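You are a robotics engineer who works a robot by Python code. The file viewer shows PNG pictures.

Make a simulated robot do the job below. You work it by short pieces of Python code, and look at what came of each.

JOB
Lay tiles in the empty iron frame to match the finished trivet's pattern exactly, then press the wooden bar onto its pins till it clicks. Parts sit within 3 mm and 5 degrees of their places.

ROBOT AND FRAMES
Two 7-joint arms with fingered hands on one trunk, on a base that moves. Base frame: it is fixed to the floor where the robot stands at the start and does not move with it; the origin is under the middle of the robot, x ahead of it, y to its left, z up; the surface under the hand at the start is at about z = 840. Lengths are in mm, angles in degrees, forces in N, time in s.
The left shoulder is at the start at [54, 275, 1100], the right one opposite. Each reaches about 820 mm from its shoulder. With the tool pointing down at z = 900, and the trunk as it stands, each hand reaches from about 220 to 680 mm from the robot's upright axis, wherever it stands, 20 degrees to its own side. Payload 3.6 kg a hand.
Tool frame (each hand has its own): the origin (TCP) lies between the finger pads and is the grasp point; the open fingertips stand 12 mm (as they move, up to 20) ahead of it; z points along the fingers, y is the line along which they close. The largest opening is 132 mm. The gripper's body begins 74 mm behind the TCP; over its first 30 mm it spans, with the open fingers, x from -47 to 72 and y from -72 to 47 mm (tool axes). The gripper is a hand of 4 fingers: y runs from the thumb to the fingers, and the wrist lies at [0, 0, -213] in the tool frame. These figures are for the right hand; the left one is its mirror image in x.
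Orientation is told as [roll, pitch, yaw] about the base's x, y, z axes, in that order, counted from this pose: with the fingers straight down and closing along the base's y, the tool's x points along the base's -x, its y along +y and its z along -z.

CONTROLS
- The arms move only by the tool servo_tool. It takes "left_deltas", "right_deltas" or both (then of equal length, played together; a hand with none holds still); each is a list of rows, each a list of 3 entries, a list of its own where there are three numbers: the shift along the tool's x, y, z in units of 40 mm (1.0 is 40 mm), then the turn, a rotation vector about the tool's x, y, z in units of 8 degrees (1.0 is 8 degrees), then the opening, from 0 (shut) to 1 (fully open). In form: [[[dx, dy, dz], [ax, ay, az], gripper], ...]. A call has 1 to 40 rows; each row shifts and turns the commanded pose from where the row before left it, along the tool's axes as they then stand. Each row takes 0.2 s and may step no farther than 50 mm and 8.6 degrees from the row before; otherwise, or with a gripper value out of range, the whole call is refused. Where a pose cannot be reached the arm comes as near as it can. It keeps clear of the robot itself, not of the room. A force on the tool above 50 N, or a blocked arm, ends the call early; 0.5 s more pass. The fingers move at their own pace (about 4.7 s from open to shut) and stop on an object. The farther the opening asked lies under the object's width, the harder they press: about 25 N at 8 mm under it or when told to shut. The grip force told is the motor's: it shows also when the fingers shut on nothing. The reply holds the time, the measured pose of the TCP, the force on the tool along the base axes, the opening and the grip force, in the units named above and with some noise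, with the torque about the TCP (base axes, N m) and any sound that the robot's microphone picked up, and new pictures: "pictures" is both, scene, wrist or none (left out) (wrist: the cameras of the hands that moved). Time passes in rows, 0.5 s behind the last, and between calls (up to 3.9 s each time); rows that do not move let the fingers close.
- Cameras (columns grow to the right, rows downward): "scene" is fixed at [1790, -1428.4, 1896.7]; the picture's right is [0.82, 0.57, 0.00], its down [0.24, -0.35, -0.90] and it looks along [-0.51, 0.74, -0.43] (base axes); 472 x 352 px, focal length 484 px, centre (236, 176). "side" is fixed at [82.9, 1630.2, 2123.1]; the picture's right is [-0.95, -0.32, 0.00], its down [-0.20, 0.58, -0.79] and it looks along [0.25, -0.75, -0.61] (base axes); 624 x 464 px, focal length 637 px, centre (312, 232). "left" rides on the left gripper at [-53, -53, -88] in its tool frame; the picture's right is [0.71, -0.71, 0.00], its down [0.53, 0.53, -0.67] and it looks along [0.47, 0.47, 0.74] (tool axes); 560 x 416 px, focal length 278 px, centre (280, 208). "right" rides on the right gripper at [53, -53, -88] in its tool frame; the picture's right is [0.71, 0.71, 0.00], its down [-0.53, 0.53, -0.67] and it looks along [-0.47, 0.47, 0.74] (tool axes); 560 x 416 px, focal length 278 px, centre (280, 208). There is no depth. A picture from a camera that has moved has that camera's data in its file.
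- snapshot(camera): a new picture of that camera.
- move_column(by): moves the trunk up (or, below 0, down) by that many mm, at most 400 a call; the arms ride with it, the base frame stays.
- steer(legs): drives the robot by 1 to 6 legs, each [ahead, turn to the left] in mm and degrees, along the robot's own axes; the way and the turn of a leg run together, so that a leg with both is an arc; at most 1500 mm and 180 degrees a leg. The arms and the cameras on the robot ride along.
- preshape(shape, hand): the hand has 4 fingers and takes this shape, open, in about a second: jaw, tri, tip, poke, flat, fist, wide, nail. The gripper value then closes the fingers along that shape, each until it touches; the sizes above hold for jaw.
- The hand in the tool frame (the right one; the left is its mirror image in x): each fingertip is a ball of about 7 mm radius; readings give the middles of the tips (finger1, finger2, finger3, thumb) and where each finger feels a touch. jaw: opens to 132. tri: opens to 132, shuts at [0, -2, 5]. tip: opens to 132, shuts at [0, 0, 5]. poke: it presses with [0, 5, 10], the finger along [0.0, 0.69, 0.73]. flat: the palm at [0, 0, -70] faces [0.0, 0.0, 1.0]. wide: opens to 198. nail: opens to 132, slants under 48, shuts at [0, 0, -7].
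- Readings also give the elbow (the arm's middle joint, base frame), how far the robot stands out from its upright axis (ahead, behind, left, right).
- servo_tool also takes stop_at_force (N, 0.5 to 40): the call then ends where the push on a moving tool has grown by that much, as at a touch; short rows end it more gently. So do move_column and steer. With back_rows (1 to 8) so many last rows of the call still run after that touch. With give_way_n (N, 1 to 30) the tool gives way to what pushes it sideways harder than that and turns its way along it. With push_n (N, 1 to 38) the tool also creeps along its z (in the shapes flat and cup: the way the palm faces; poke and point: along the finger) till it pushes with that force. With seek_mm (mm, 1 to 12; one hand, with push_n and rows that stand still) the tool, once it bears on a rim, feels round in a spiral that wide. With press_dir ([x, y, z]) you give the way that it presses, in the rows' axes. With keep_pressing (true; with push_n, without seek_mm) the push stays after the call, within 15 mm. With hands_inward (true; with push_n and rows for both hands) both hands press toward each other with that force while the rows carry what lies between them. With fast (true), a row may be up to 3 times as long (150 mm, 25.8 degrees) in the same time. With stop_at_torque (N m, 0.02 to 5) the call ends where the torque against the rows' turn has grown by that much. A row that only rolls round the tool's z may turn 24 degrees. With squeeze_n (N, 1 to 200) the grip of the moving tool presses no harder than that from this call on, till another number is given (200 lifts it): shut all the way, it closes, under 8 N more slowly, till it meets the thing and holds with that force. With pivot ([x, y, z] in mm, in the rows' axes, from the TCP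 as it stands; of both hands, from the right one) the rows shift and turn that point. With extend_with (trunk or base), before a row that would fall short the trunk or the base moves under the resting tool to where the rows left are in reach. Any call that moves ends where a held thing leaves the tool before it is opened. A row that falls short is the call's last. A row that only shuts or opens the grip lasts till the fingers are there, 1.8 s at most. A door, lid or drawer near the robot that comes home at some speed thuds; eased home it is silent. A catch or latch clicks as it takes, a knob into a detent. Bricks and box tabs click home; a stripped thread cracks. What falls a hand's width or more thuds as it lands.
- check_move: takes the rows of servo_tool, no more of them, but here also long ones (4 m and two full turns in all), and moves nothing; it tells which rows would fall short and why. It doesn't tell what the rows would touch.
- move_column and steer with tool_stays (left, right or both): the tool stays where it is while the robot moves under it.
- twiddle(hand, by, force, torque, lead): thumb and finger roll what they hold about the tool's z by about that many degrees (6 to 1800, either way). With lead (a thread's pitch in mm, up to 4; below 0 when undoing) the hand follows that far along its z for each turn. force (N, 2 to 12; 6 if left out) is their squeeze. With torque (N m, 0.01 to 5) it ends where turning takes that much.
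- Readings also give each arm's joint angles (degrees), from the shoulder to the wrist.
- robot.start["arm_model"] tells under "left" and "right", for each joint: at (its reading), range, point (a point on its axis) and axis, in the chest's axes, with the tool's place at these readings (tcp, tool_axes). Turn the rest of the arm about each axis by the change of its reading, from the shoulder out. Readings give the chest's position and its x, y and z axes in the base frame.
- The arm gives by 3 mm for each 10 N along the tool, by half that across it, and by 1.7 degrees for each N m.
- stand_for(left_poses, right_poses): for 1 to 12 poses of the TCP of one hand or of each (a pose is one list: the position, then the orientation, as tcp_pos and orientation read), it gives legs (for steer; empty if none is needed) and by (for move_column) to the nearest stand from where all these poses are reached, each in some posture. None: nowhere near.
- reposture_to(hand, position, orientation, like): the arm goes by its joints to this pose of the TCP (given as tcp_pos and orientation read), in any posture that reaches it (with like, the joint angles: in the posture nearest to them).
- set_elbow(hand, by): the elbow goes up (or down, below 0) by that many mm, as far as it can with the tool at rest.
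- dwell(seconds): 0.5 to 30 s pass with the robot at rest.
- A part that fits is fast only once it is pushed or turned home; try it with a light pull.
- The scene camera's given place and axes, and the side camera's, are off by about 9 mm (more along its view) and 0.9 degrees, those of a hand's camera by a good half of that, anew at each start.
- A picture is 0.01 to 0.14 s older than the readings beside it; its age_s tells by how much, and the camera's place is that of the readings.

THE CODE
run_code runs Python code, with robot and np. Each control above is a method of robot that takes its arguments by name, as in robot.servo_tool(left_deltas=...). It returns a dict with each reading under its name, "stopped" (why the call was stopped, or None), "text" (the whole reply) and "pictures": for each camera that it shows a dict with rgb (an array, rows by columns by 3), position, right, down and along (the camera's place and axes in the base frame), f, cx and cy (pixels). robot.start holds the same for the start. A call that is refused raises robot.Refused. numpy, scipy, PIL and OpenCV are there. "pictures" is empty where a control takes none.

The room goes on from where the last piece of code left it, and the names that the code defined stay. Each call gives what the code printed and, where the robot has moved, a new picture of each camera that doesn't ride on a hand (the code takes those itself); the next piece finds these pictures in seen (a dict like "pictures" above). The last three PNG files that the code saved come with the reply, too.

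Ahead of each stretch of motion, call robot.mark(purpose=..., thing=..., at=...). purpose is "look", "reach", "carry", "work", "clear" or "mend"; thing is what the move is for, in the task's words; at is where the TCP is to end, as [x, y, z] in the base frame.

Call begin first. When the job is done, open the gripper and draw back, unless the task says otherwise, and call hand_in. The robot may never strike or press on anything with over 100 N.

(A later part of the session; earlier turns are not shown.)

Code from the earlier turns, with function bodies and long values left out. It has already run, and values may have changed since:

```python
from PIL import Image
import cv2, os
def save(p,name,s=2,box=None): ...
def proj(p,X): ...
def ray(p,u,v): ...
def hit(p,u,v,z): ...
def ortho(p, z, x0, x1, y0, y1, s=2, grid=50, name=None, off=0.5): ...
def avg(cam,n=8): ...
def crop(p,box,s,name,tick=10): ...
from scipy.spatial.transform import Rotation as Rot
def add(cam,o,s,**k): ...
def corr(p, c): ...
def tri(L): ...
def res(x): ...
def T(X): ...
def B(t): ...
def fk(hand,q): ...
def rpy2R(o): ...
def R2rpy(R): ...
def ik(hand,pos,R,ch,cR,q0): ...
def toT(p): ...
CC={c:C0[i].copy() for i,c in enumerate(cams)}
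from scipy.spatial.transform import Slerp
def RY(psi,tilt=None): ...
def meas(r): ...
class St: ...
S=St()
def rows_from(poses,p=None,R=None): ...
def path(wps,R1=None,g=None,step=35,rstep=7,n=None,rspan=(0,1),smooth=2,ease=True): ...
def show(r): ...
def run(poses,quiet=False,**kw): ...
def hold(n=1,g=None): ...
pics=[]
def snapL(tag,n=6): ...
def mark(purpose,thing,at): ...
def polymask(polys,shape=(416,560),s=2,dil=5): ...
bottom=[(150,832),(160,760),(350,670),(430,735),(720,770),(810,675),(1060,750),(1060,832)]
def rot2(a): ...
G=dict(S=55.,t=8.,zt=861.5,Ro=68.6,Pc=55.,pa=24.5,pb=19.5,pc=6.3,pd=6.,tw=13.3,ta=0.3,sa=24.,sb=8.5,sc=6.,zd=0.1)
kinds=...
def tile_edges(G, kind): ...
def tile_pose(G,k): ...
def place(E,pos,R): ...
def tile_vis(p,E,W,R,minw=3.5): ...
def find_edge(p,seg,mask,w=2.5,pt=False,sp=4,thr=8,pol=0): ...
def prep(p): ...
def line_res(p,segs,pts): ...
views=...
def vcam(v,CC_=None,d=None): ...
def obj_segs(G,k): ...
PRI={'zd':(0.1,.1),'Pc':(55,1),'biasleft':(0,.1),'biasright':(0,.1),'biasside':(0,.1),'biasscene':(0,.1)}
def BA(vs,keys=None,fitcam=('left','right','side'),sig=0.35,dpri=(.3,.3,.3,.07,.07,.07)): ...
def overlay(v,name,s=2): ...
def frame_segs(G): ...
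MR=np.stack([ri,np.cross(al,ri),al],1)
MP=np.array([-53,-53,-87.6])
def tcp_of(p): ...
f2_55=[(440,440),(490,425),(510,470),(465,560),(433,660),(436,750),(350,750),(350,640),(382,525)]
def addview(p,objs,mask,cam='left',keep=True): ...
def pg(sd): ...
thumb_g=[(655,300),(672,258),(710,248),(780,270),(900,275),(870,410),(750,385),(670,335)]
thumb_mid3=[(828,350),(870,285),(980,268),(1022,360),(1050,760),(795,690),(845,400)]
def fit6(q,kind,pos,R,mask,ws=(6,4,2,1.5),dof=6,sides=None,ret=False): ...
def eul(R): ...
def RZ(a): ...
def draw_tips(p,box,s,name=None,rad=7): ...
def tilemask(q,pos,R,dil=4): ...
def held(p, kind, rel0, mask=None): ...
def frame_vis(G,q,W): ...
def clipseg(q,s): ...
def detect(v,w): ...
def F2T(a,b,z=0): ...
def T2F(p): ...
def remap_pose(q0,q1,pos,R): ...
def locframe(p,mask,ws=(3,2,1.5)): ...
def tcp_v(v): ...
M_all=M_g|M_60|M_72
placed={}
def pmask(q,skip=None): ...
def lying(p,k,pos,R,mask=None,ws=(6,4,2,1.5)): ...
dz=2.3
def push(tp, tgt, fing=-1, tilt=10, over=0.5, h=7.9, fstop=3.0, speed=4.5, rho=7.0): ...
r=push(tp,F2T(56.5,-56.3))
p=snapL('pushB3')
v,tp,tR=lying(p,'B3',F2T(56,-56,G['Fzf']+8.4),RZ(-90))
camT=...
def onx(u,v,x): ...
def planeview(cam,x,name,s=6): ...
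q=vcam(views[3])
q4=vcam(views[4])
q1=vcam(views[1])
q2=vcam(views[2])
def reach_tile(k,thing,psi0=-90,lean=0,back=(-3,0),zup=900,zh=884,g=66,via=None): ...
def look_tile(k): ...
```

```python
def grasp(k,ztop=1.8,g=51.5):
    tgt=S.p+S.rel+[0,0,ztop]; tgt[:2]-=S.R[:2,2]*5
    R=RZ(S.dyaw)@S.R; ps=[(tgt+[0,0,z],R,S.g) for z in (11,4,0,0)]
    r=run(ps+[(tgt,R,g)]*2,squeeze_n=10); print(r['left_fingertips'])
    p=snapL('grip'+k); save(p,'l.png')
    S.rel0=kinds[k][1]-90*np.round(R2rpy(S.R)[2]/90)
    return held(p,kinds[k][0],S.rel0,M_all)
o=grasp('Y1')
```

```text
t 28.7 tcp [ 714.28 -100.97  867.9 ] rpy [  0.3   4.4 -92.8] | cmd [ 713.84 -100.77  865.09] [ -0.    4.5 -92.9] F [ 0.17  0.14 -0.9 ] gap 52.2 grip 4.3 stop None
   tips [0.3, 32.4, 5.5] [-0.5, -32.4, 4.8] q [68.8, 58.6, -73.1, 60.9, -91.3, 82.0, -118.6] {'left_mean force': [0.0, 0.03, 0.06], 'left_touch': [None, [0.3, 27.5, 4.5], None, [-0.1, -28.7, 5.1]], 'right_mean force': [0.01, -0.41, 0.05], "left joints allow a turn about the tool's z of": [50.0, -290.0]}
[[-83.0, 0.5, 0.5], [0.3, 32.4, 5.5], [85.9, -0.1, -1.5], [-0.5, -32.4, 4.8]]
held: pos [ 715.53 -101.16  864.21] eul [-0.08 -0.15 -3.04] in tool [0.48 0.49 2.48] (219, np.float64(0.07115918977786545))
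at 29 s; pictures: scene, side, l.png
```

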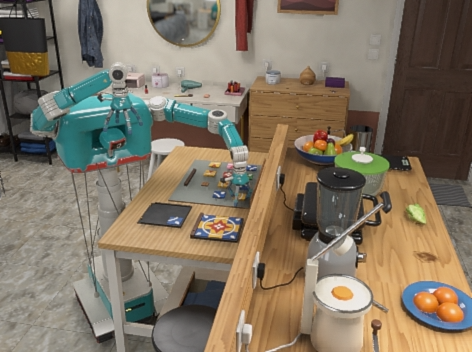

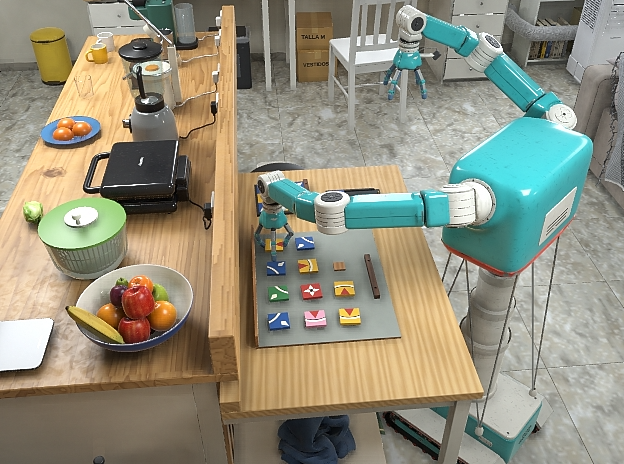

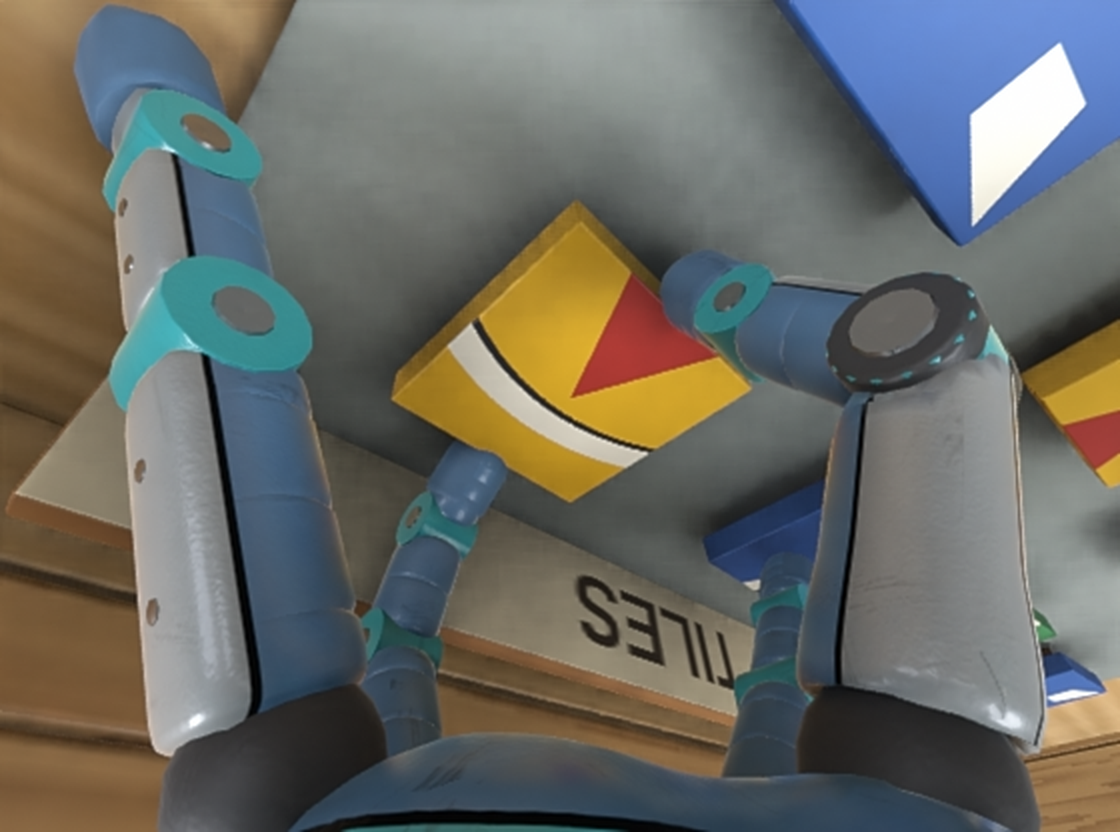

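```python
def look_held(k,tag='hover'):
    p=snapL(tag+k); save(p,'l.png'); q=corr(prep(p),CC['left'])
    hp,hR=held(p,kinds[k][0],S.rel0,M_all); v=locframe(p,M_all|pmask(q)|tilemask(q,hp,hR)); hp,hR=remap_pose(q,vcam(v),hp,hR)
    a,R=tcp_v(v); S.off=a-S.p; e=eul(hR); e=eul(hR@RZ(-90*np.round(e[2]/90)))
    S.mid=hp-hR[:,2]*4.2; S.yaw=e[2]-G['Fa']; S.v=v
    print(k,'top F',T2F(hp),'mid F',T2F(S.mid),'eul',e,'tcpF',T2F(a),'off',S.off)
    for j,(tp,tR) in placed.items():
        o=fit6(vcam(v),kinds[j][0],tp,tR,M_all|tilemask(vcam(v),hp,hR),ws=(3,1.5),dof=3)
        if o and o[2]>30: print('   ',j,T2F(o[0])[:2],round(eul(o[1])[2],2),o[2:])
    return hp,hR
def carry(k,thing,a,b,psi=-90,tilt=None,zh=24.5,zup=902):
    e=F2T(a,b,G['Fzf']+zh)-OFF; mark('carry',thing,F2T(a,b,G['Fzf']+13))
    pre=hold(1,g=44) if S.g>44 else []
    ps=pre+path([[S.p[0],S.p[1],zup],[e[0],e[1],zup],e],RY(psi+G['Fa']-.15,tilt),g=44,step=38,rspan=(.08,.92))
    c=robot.check_move(left_deltas=rows_from(ps))['text']
    if 'every row' not in c: print(c); return None
    r=run(ps); print(r['left_fingertips']); return look_held(k)
OFF=np.array([1.1,-.9,.8])
o=carry('Y1','yellow edge tile',22,1.5)
```

```text
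t 32.0 tcp [ 451.8  -304.46  869.7 ] rpy [  0.2   0.  -90.5] | cmd [ 449.86 -304.62  870.2 ] [  0.     0.   -90.29] F [ 0.08  0.18 -0.2 ] gap 51.3 grip 10.0 stop None
   tips [0.4, 31.3, 5.7] [-0.5, -32.4, 4.8] q [77.9, 30.8, -74.9, 73.8, -97.1, 82.8, -74.4] {'left_touch': [None, [-0.6, 27.0, 4.4], None, [-0.6, -28.0, 5.2]], "left joints allow a turn about the tool's z of": [90.0, -250.0]}
[[-85.2, 0.0, 0.2], [0.4, 31.3, 5.7], [75.9, 0.7, 3.6], [-0.5, -32.4, 4.8]]
held: pos [ 451.61 -304.66  867.25] eul [-4.51  0.13 -0.75] in tool [0.37 0.53 2.42] (219, np.float64(0.08766268313387532))
frame fit 178 0.131 shift [-0.22 -0.25 -0.59] [-0.03 -0.01 -0.07]
Y1 top F [22.48  2.11 20.2 ] mid F [22.47  1.78 16.02] eul [-4.53  0.07 -0.7 ] tcpF [21.94  1.75 22.62] off [ 1.04 -0.65 -1.08]
    B3 [ 55.81 -55.73] -90.2 (124, np.float64(0.12490687205454815))
at 32 s; pictures: scene, side, l.png
```

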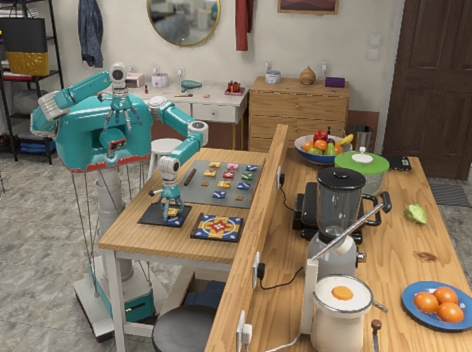

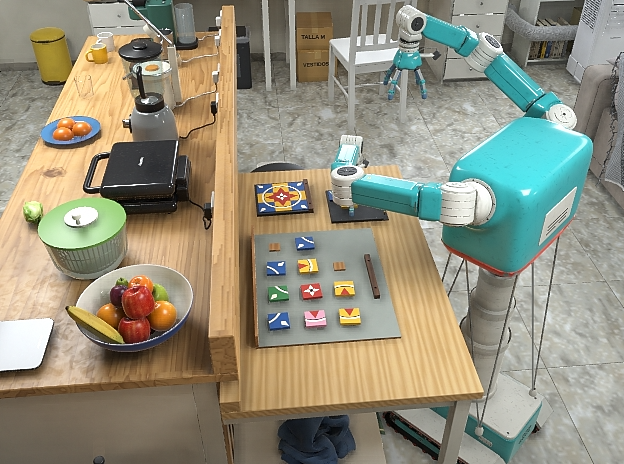

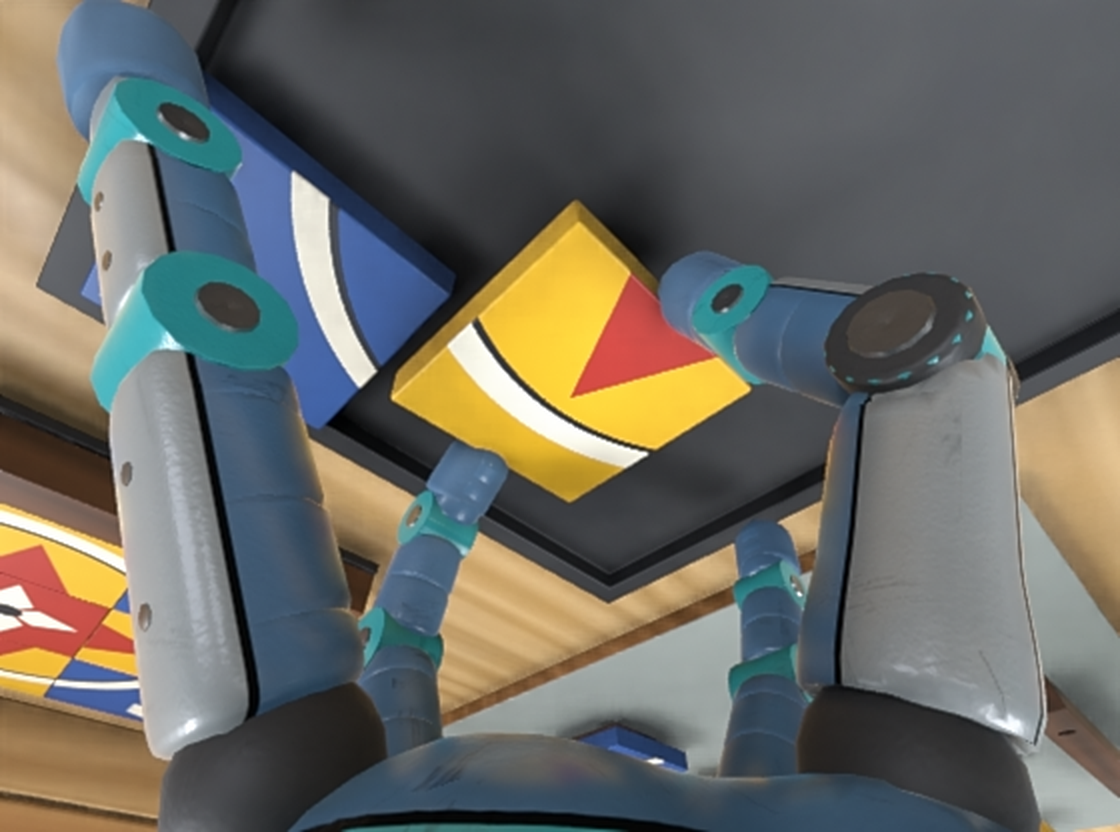

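```python
def setdown(k,p_desc,p_end,ztcp=13.2,g=64.,fstop=5,dyaw=None):
    d1=F2T(*p_desc)-S.mid; d2=F2T(*p_end)-S.mid; dzz=G['Fzf']+ztcp-(S.p+S.off)[2]
    R=RZ(-S.yaw if dyaw is None else dyaw)@S.R; P_=lambda d,z:(S.p+[d[0],d[1],dzz+z],R,S.g)
    ps=[P_(d1,min(8,-dzz)),P_(d1,5),P_(d1,2.5),P_((d1+d2)/2,.8),P_(d2,0),P_(d2,0)]
    ps+=[(ps[-1][0],R,g)]
    r=run(ps,stop_at_force=fstop); print(r['left_fingertips'])
    if r['stopped']: S.p=meas(r)[0]-np.array([0.5,0,.5]); look_held(k,'stopped'); return None
    return look_lying(k,p_end,'rel')
def look_lying(k,ab,tag):
    p=snapL(tag+k); save(p,'l.png')
    v,tp,tR=lying(p,k,F2T(ab[0],ab[1],G['Fzf']+8.6),RZ(S.rel0+90*np.round(R2rpy(S.R)[2]/90)))
    S.off=tcp_v(v)[0]-S.p; print('off',S.off); S.v=v
    return tp,tR
o=setdown('Y1',(22,1.3),(22,-0.1))
```

```text
t 34.7 tcp [ 449.45 -306.03  862.4 ] rpy [  0.2  -0.1 -89.7] | cmd [ 449.38 -306.5   860.78] [  0.     0.   -89.73] F [ 0.38 -0.61 -0.1 ] gap 63.3 grip 0.1 stop None
   tips [0.0, 37.5, 5.4] [-0.2, -38.8, 5.0] q [77.4, 30.0, -75.2, 72.8, -97.6, 82.1, -73.9] {'left_mean force': [0.0, 0.17, -0.02], 'right_mean force': [-0.12, 0.05, -0.09], "left joints allow a turn about the tool's z of": [90.0, -250.0]}
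[[-91.9, 0.2, -5.8], [0.0, 37.5, 5.4], [95.0, 0.2, -10.0], [-0.2, -38.8, 5.0]]
frame fit 163 0.135 shift [-0.31 -0.1  -1.65] [ 0.03 -0.02 -0.02]
Y1 F [20.79 -0.52  9.64] eul [-0.13  0.19  0.17] (211, np.float64(0.08338029774832795)) tcpF [20.2  -0.75 15.09]
off [-0.23 -1.27  0.8 ]
at 35 s; pictures: scene, side, l.png
```

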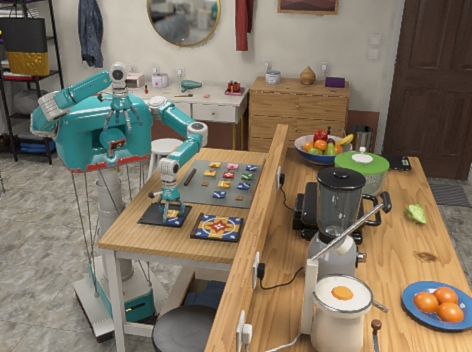

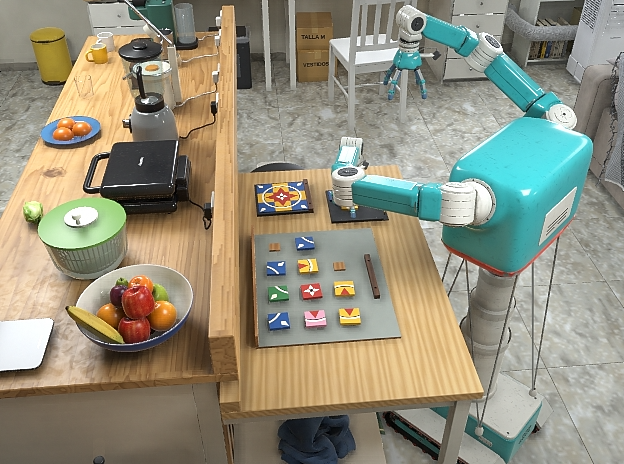

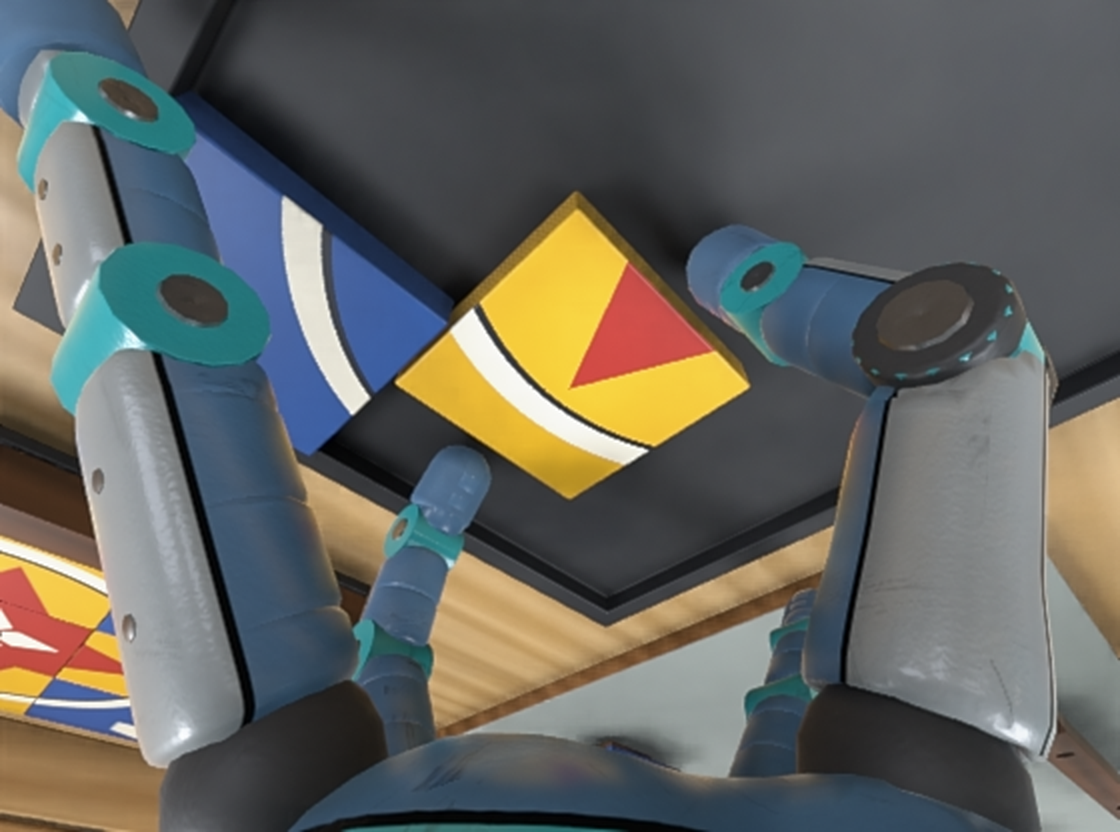

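```python
G['Ft']=8.6; PRI['Ft']=(8.5,.3)
def reg_tile(k,tp,tR):
    n='P'+k; G[n+'u'],G[n+'v'],G[n+'a']=float(tp[0]),float(tp[1]),float(eul(tR)[2]); kinds[n]=(kinds[k][0],0)
def tile_pose(G,k):
    z=G['Fzf']+G['Ft'] if k[0]=='P' else G['zt']
    return np.array([G[k+'u'],G[k+'v'],z]),Rot.from_euler('z',G[k+'a']+kinds[k][1],degrees=True).as_matrix()
def detect_scene(v,w,tiles):
    q=vcam(v); v['m']={}; poses={k:tile_pose(G,k) for k in tiles}
    m=v['mask'].copy()
    for k in tiles: m|=tilemask(q,*poses[k],dil=4 if v['cam']=='left' else 2)
    W=obj_segs(G,'frame'); L=[(j,*x) for j in frame_vis(G,q,W) for x in find_edge(q,clipseg(q,W[j]),m,w,thr=5)]
    if L: v['m']['frame']=np.array(L)
    for k in tiles:
        E=tile_edges(G,kinds[k][0]); W=obj_segs(G,k); L=[]
        for j in tile_vis(q,E,W,poses[k][1]):
            if E[j][2]=='bot': continue
            for x in find_edge(q,W[j],v['mask'],w,E[j][2]=='pt'):
                if E[j][2]=='top':
                    X_=hit(q,x[0],x[1],poses[k][0][2])
                    if any(np.abs(poses[o][1].T@(X_-poses[o][0]))[:2].max()<31.5 for o in tiles if o!=k): continue
                L.append((j,*x))
        if L: v['m'][k]=np.array(L)
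def line_res(p,segs,pts):
    Rm=np.stack([p['right'],p['down'],p['along']],1); c=(segs-p['position'])@Rm; n=np.cross(c[:,0],c[:,1])
    return (n[:,0]*(pts[:,0]-p['cx'])+n[:,1]*(pts[:,1]-p['cy'])+n[:,2]*p['f'])/np.hypot(n[:,0],n[:,1])
def locscene(p,mask,free=(),ws=(4,2.5,1.5),cam='left',soft=.25):
    tiles=['P'+k for k in placed]; v=addview(p,[],mask,cam=cam,keep=False); v['tiles']=tiles
    keys=[n+s for n in tiles for s in 'uva']
    for n in tiles:
        for s in 'uva': PRI[n+s]=(G[n+s],5 if n[1:] in free else soft)
    for w in ws:
        detect_scene(v,w,tiles); BA([v],keys=keys,fitcam=(),dpri=(.8,.8,.8,.07,.07,.07),sig=max(.35,w/6))
    for k in placed: placed[k]=tile_pose(G,'P'+k)
    print('scene fit',len(v['e']),round(np.median(abs(v['e'])),3),'shift',vcam(v)['position']-corr(p,CC[cam])['position'],v['d'][3:])
    print('   '+'; '.join(f"{k} {T2F(placed[k][0])[0]:.1f},{T2F(placed[k][0])[1]:.1f},{G['P'+k+'a']-G['Fa']:.1f}" for k in placed))
    return v
sviews=[]
def look_lying(k,ab,tag,p=None):
    p=snapL(tag+k) if p is None else p; save(p,'l.png'); q=corr(prep(p),CC['left'])
    o=fit6(q,kinds[k][0],F2T(ab[0],ab[1],G['Fzf']+8.6),RZ(S.rel0+90*np.round(R2rpy(S.R)[2]/90)),M_all,sides=())
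    o=fit6(q,kinds[k][0],F2T(ab[0],ab[1],G['Fzf']+8.6),RZ(S.rel0+90*np.round(R2rpy(S.R)[2]/90)),M_all)
    print(k,'free fit F',T2F(o[0]),eul(o[1]),o[2:])
    placed[k]=o[:2]; reg_tile(k,*o[:2]); v=locscene(p,M_all,free=[k]); sviews.append(v)
    a=tcp_v(v)[0]; S.off=a-S.p; print('tcpF',T2F(a),'off',S.off); S.v=v
    return placed[k]
reg_tile('B3',*placed['B3'])
tp,tR=look_lying('Y1',(21,-.5),'rel',pics[-1]); overlay(S.v,'a.png')
```

```text
Y1 free fit F [21.1  -0.35 11.32] [-0.09  0.19  0.17] (210, np.float64(0.08373631728180769))
scene fit 315 0.137 shift [ 0.41  0.37 -2.26] [-0.    0.04  0.  ]
   B3 56.1,-55.8,-90.0; Y1 21.7,0.4,0.3
tcpF [20.87 -0.16 14.52] off [ 0.44 -0.68  0.24]
at 35 s; pictures: l.png, a.png
```

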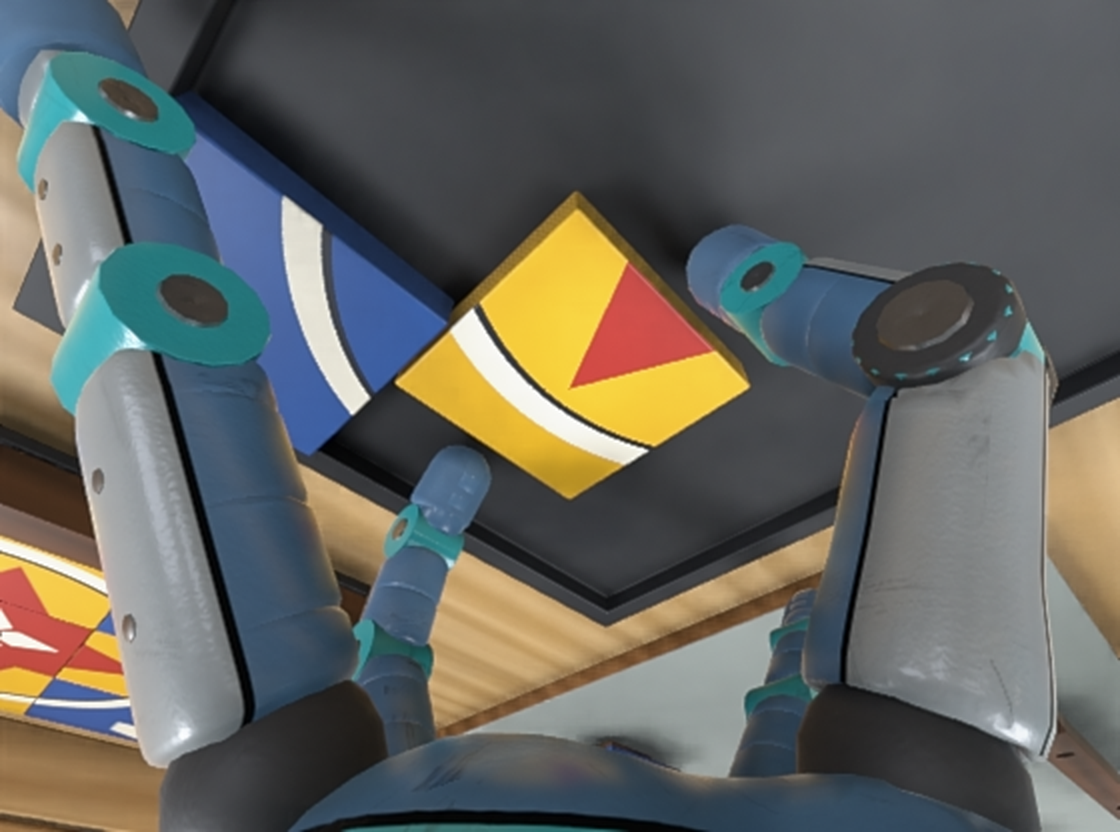

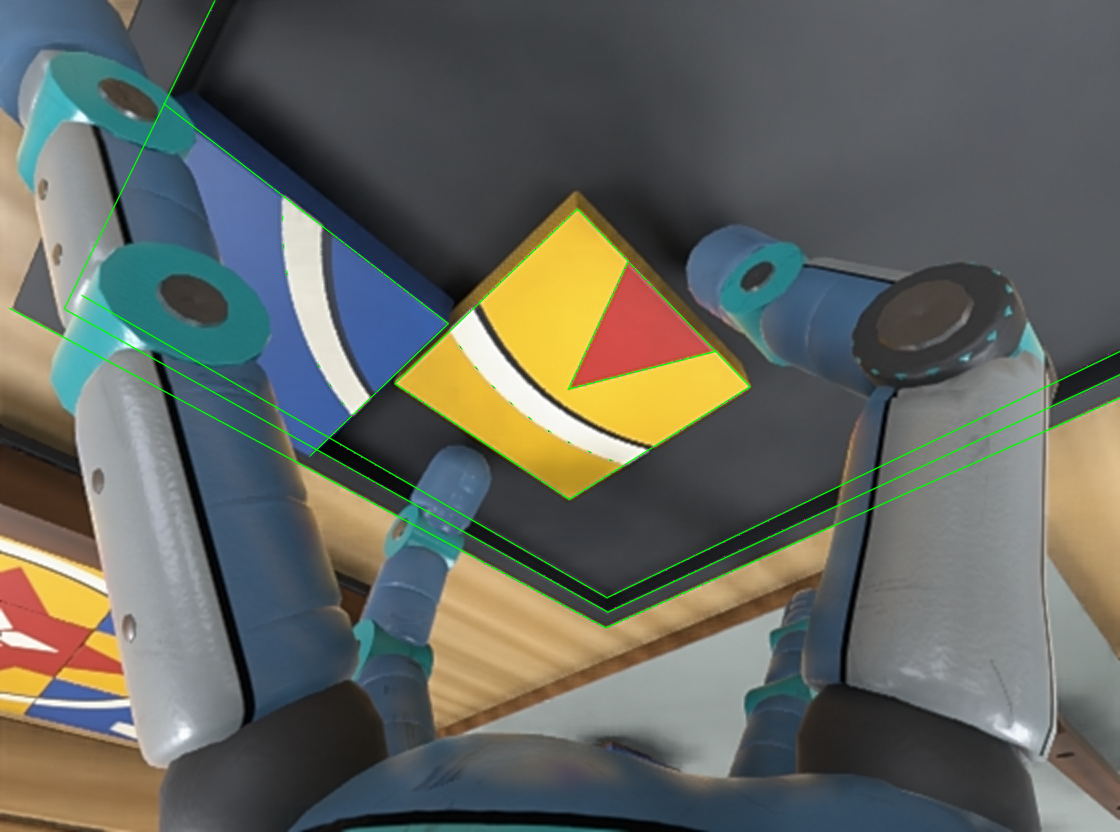

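```python
S.off[2]=0.6
mark('work','yellow edge tile',F2T(60,0,865))
r=push(tp,F2T(56.5,-0.7),over=0.3,rho=6.5)
tp,tR=look_lying('Y1',(56.2,-.5),'push')
```

```text
t 37.6 tcp [ 490.7 -306.7  867.6] rpy [ 10.    0.1 -89.8] | cmd [ 488.93 -307.11  865.49] [ 10.     0.   -89.73] F [-0.77  0.24 -0.6 ] gap 65.2 grip 0.0 stop None
   tips [0.0, 37.5, 5.4] [0.2, -39.4, 5.1] q [79.9, 30.7, -79.2, 72.3, -103.6, 82.5, -72.9] {'left_touch': [None, None, None, [-0.7, -35.3, 5.7]], "left joints allow a turn about the tool's z of": [100.0, -270.0]}
Y1 free fit F [55.48 -0.55  9.31] [ 0.01  0.11 -0.21] (175, np.float64(0.09802775155146773))
scene fit 309 0.089 shift [ 0.48 -0.01 -0.28] [-0.   -0.03 -0.08]
   B3 56.2,-55.7,-90.1; Y1 56.4,-0.3,-0.0
tcpF [61.43  0.2  19.8 ] off [1.44 0.19 0.8 ]
at 38 s; pictures: scene, side, l.png
```

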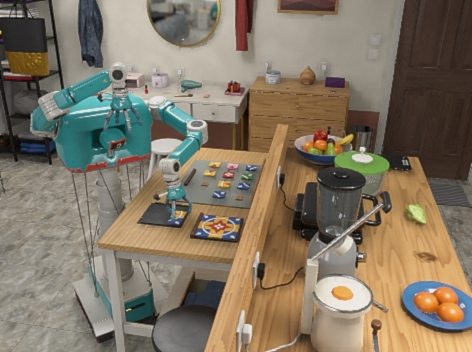

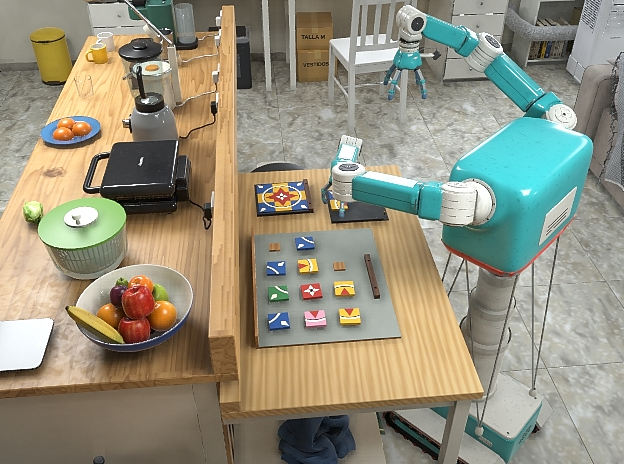

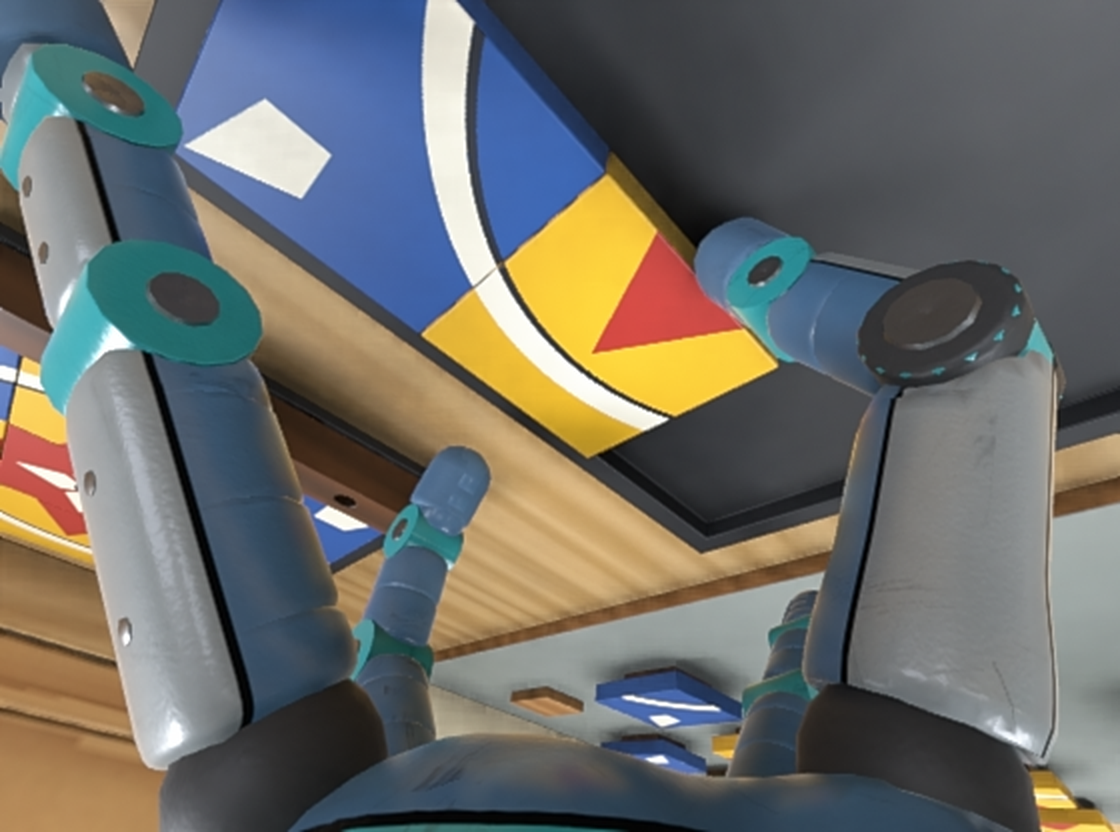

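```python
def grasp(k,ztop=1.5,g=44.):
    tgt=S.p+S.rel+[0,0,ztop]; tgt[:2]-=S.R[:2,2]*5; tgt[2]=np.clip(tgt[2],864.4,865.2)
    R=RZ(S.dyaw)@S.R; ps=[(tgt+[0,0,z],R,S.g) for z in (11,4,0,0)]
    r=run(ps+[(tgt,R,g)]*2,squeeze_n=10); print(r['left_fingertips'])
    p=snapL('grip'+k); save(p,'l.png')
    S.rel0=kinds[k][1]-90*np.round(R2rpy(S.R)[2]/90)
    return held(p,kinds[k][0],S.rel0,M_all)
def ok_above(): return np.abs(S.rel[:2]).max()<4 and abs(S.rel[2]+21)<3.5 and abs(S.dyaw)<3
o=reach_tile('B1','blue corner tile',lean=4.5)
if o and ok_above(): o=grasp('B1')
```

```text
t 40.1 tcp [620.76 -98.3  884.8 ] rpy [  0.2   4.4 -87.9] | cmd [ 619.03 -100.09  884.  ] [  0.     4.5  -87.74] F [-0.52  0.78 -0.3 ] gap 66.0 grip 0.0 stop None
   tips [-0.2, 39.4, 5.5] [-0.4, -38.5, 4.7] q [68.8, 66.8, -73.9, 89.4, -91.2, 82.3, -93.0] {"left joints allow a turn about the tool's z of": [70.0, -260.0]}
B1 [ 620.83 -101.09  862.8 ] [1.73 2.33 3.33] (177, np.float64(0.2577682321297418)) tcp [ 620.4  -100.51  884.77] [  0.24   4.42 -87.93] tile-tcp [  0.42  -0.58 -21.96]
dyaw 1.254274499156736
t 42.5 tcp [ 619.84 -102.05  865.9 ] rpy [  0.3   4.6 -86.3] | cmd [ 619.46 -101.06  864.4 ] [  0.     4.5  -86.48] F [0.16 0.36 0.  ] gap 51.1 grip 10.2 stop None
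   tips [0.2, 32.6, 5.2] [0.1, -31.0, 5.3] q [67.3, 65.3, -74.5, 88.1, -92.3, 80.7, -91.6] {'left_mean force': [-0.21, 0.31, -0.03], 'left_touch': [None, [0.3, 28.0, 4.5], None, [0.6, -26.8, 5.2]], 'right_mean force': [-0.06, 0.06, 0.02], "left joints allow a turn about the tool's z of": [80.0, -260.0]}
[[-82.6, -0.3, 0.1], [0.2, 32.6, 5.2], [84.1, 0.1, 0.0], [0.1, -31.0, 5.3]]
held: pos [ 620.39 -100.21  864.89] eul [-0.16 -0.17  2.08] in tool [0.66 0.94 1.05] (188, np.float64(0.07979797550580335))
at 42 s; pictures: scene, side, l.png
```

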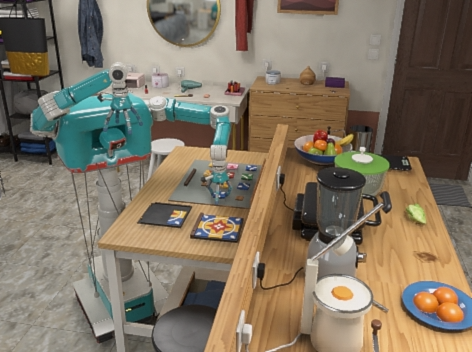

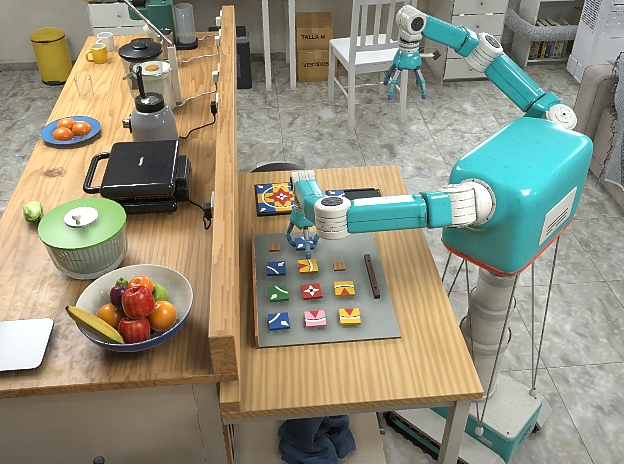

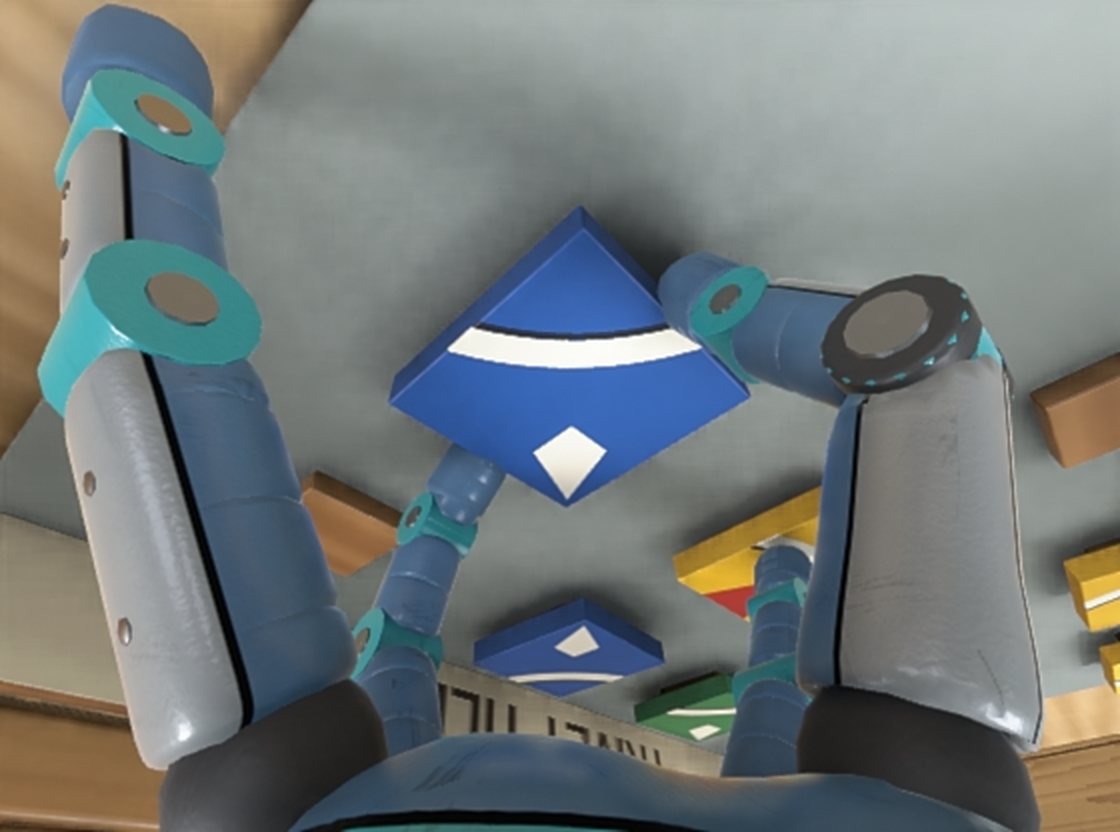

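```python
_fit6=fit6
def fit6(q,kind,pos,R,mask,**kw):
    best=None
    for d in [(0,0,0),(2,0,0),(-2,0,0),(0,2,0),(0,-2,0),(2,2,0),(-2,-2,0),(2,-2,0),(-2,2,0)]:
        o=_fit6(q,kind,pos+np.array(d),R,mask,**kw)
        if o and (best is None or o[3]/o[2]<best[3]/best[2]): best=o
        if best and best[3]<.11 and best[2]>150: break
    return best
def look_held(k,tag='hover'):
    p=snapL(tag+k); save(p,'l.png'); q=corr(prep(p),CC['left'])
    hp,hR=held(p,kinds[k][0],S.rel0,M_all); v=locscene(p,M_all|tilemask(q,hp,hR)); hp,hR=remap_pose(q,vcam(v),hp,hR); sviews.append(v)
    a,R=tcp_v(v); S.off=a-S.p; e=eul(hR); e=eul(hR@RZ(-90*np.round(e[2]/90)))
    S.mid=hp-hR[:,2]*4.2; S.yaw=e[2]-G['Fa']; S.v=v
    print(k,'top F',T2F(hp),'mid F',T2F(S.mid),'eul',e,'tcpF',T2F(a),'off',S.off)
    return hp,hR
def carry(k,thing,a,b,psi=-90,tilt=None,zh=24.5,zup=902,end=None):
    e=F2T(a,b,G['Fzf']+zh)-OFF; mark('carry',thing,F2T(*(end or (a,b)),G['Fzf']+13))
    ps=path([[S.p[0],S.p[1],zup],[e[0],e[1],zup],e],RY(psi+G['Fa']-.15,tilt),g=44,step=36,rspan=(.08,.92)); ps+=[ps[-1]]
    c=robot.check_move(left_deltas=rows_from(ps))['text']
    if 'every row' not in c: print(c); return None
    r=run(ps); print(r['left_fingertips']); return look_held(k)
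OFF=np.array([1.0,-.6,.6])
o=carry('B1','blue corner tile',-4,53,psi=-88.4,zh=23,end=(20,55.5))
```

```text
t 45.4 tcp [ 423.91 -252.35  870.6 ] rpy [  0.   -0.2 -88.9] | cmd [ 424.09 -253.35  868.9 ] [  0.     0.   -88.69] F [-0.64 -0.7  -0.1 ] gap 51.1 grip 10.0 stop None
   tips [0.2, 32.6, 5.2] [0.1, -31.0, 5.3] q [75.3, 38.7, -75.4, 92.3, -98.5, 82.8, -62.3] {'left_touch': [None, [-0.2, 27.6, 4.7], None, [0.7, -27.1, 5.5]], "left joints allow a turn about the tool's z of": [110.0, -250.0]}
[[-73.9, 0.3, 4.7], [0.2, 32.6, 5.2], [74.9, 0.1, 4.2], [0.1, -31.0, 5.3]]
held: pos [ 426.53 -252.18  869.63] eul [-4.84 -0.28 -0.19] in tool [0.6  0.89 0.97] (200, np.float64(0.08417035334965771))
scene fit 80 0.116 shift [-0.74 -0.19 -1.24] [ 0.03  0.08 -0.06]
   B3 56.2,-55.7,-90.1; Y1 55.8,0.1,0.2
B1 top F [-3.45 54.66 21.86] mid F [-3.43 54.31 17.67] eul [-4.84 -0.24 -0.1 ] tcpF [-4.32 54.05 22.83] off [0.68 0.45 0.43]
at 45 s; pictures: scene, side, l.png
```

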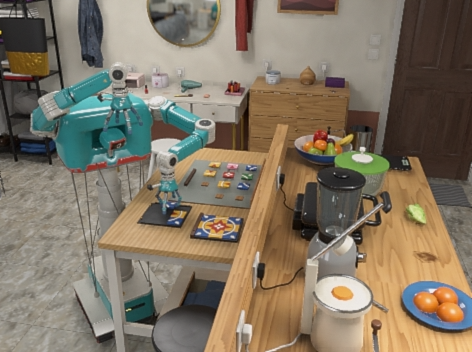

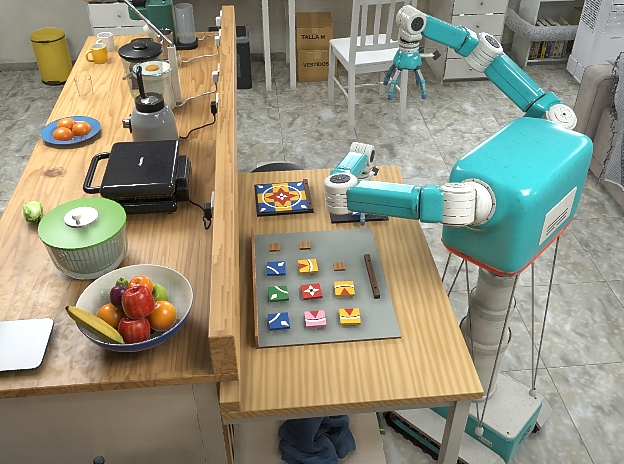

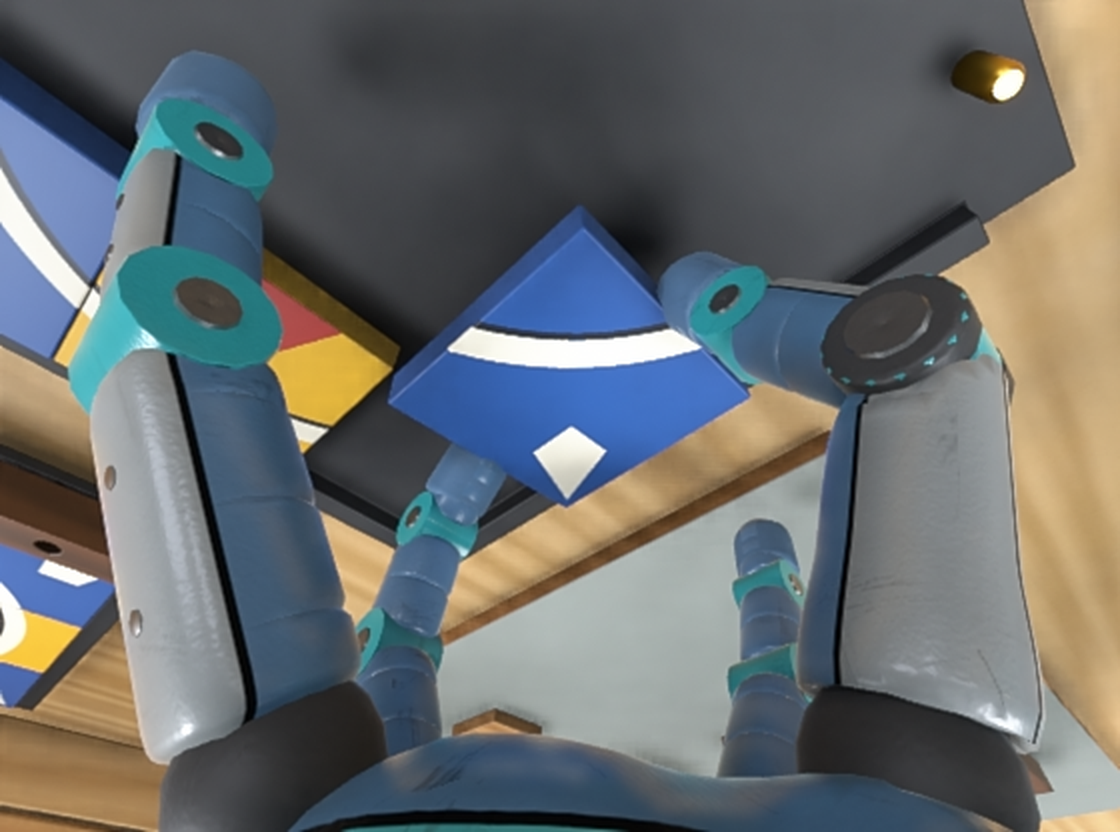

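```python
sideL5=[(135,110),(170,55),(235,52),(278,115),(266,260),(284,330),(270,370),(320,500),(366,690),(150,775),(68,380),(115,190)]
sideR5=[(732,530),(785,515),(825,620),(825,780),(716,780),(722,670)]
M_5=polymask([bottom,sideL5,sideR5,thumb_mid3,thumb_g,f2_55],dil=2)
M_all=M_all|M_5
def setdown2(k,wps,g=64.,fstop=5,dyaw=None,zoff=0.6):
    R=RZ(-S.yaw if dyaw is None else dyaw)@S.R; ps=[]
    for a,b,z in wps:
        x=S.p+F2T(a,b)-S.mid; x[2]=G['Fzf']+z-zoff; ps.append((x,R,S.g))
    if g: ps+=[ps[-1],(ps[-1][0],R,g)]
    r=run(ps,stop_at_force=fstop); print(r['left_fingertips'])
    if r['stopped']: S.p=meas(r)[0]-np.array([0.5,0,.5])
    if r['stopped'] or not g: look_held(k,'stopped'); return None
    return look_lying(k,wps[-1][:2],'rel')
o=setdown2('B1',[(-3.4,54,19),(-3.4,54,15.5),(-3,54.6,13.6),(-1.5,55.9,13.2),(1,56.0,13.2),(5,55.9,13.2),(10,55.8,13.2),(15,55.8,13.2),(19,55.8,12.8)])
```

```text
t 47.5 tcp [ 429.64 -252.29  861.4 ] rpy [  0.   -0.2 -88.8] | cmd [ 446.52 -251.91  858.7 ] [  0.     0.   -88.74] F [-1.6  -0.38 -0.5 ] gap 50.1 grip 9.8 stop stopped in row 8 (left hand): the force on the tool changed by as much as was asked; the commanded pose now lies on the row's line, as far along as the tool got
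   tips [0.0, 31.2, 4.2] [-0.3, -31.7, 5.4] q [74.5, 38.7, -75.8, 91.2, -99.1, 81.8, -63.8] {'left_touch': [None, [-0.3, 26.4, 5.8], None, [-0.1, -28.3, 5.0]], "left joints allow a turn about the tool's z of": [100.0, -240.0], 'stopped in row 8 (left hand)': "the force on the tool changed by as much as was asked; the commanded pose now lies on the row's line, as far along as the tool got"}
[[-73.9, 0.3, 4.7], [0.0, 31.2, 4.2], [74.9, 0.1, 4.2], [-0.3, -31.7, 5.4]]
held: pos [ 430.78 -251.73  859.25] eul [-5.7  -0.08 -1.  ] in tool [0.65 0.01 1.26] (198, np.float64(0.07213368640794647))
scene fit 123 0.094 shift [-1.09 -0.1  -0.51] [-0.04  0.05 -0.1 ]
   B3 56.2,-55.7,-90.1; Y1 55.9,-0.2,0.2
B1 top F [ 0.58 55.25 12.3 ] mid F [ 0.58 54.83  8.12] eul [-5.69 -0.13 -0.89] tcpF [ 0.58 54.6  13.57] off [ 0.53 -0.07 -0.84]
at 47 s; pictures: scene, side, l.png
```

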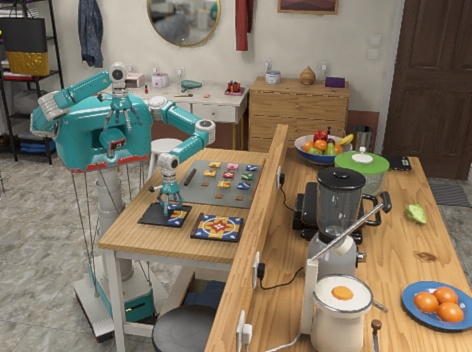

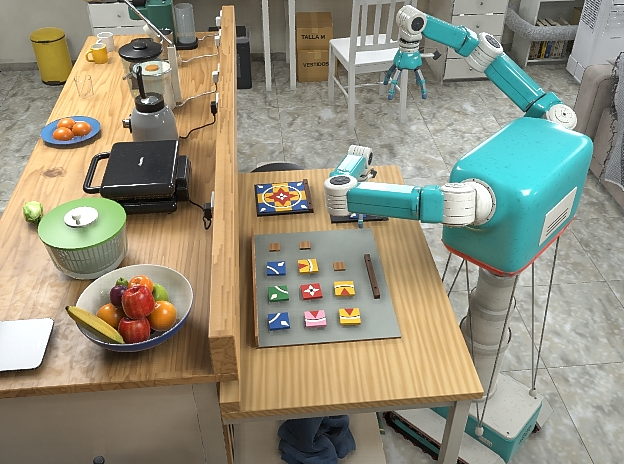

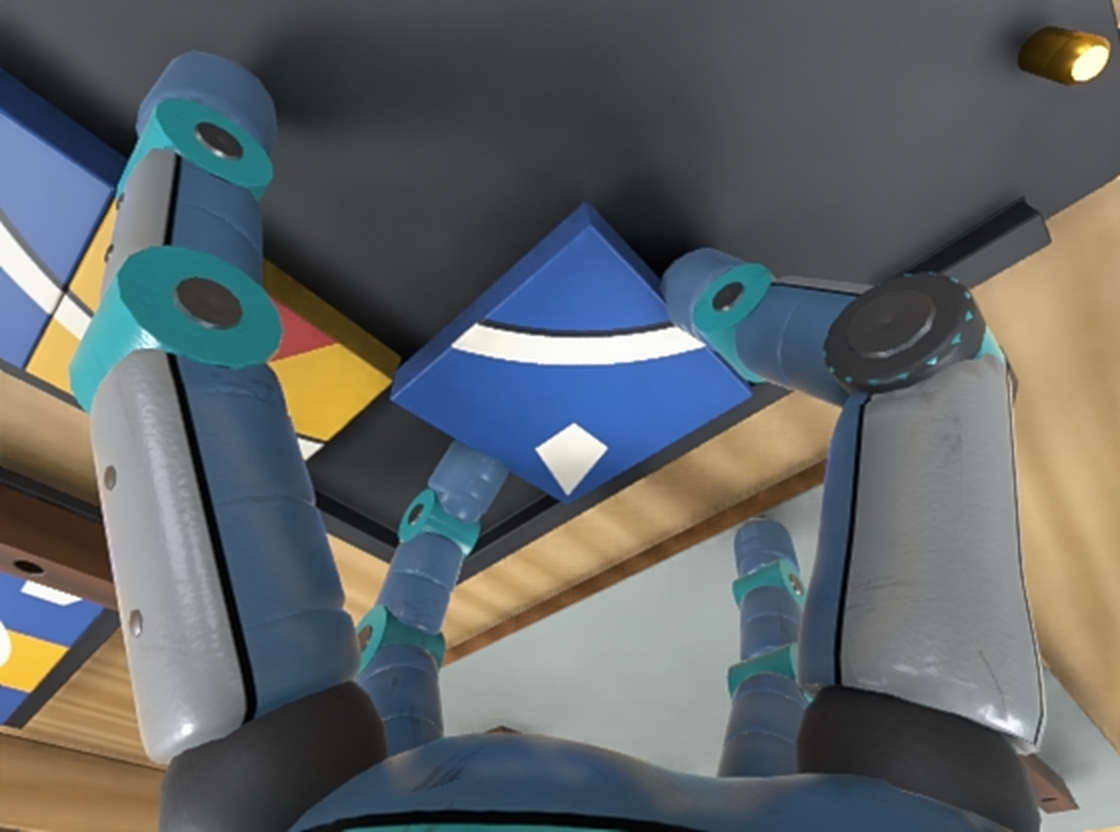

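```python
p=pics[-1]; q=corr(p,CC['left']); hp,hR=held(p,'B',S.rel0,M_5)
v=locscene(p,M_5|tilemask(q,hp,hR),soft=1); overlay(v,'a.png')
hp,hR=remap_pose(q,vcam(v),hp,hR); print(T2F(hp),eul(hR))
g=dict(vcam(v)); g['rgb']=np.clip((p['rgb']/255)**.6*330-30,0,255)
ortho(g,G['Fzr'],320,540,-400,-200,5,grid=10,name='b.png')
pr=toT(avg('right',10)); crop(pr,(235,40,375,170),8,'c.png');
```

```text
held: pos [ 430.78 -251.73  859.25] eul [-5.7  -0.08 -1.  ] in tool [0.65 0.01 1.26] (198, np.float64(0.07213368640794647))
scene fit 168 0.093 shift [-1.09 -0.24 -0.42] [-0.05  0.07 -0.08]
   B3 56.4,-55.6,-89.8; Y1 56.0,-0.2,0.3
[ 0.54 55.15 12.4 ] [-5.67 -0.11 -0.89]
at 47 s; pictures: a.png, b.png, c.png
```

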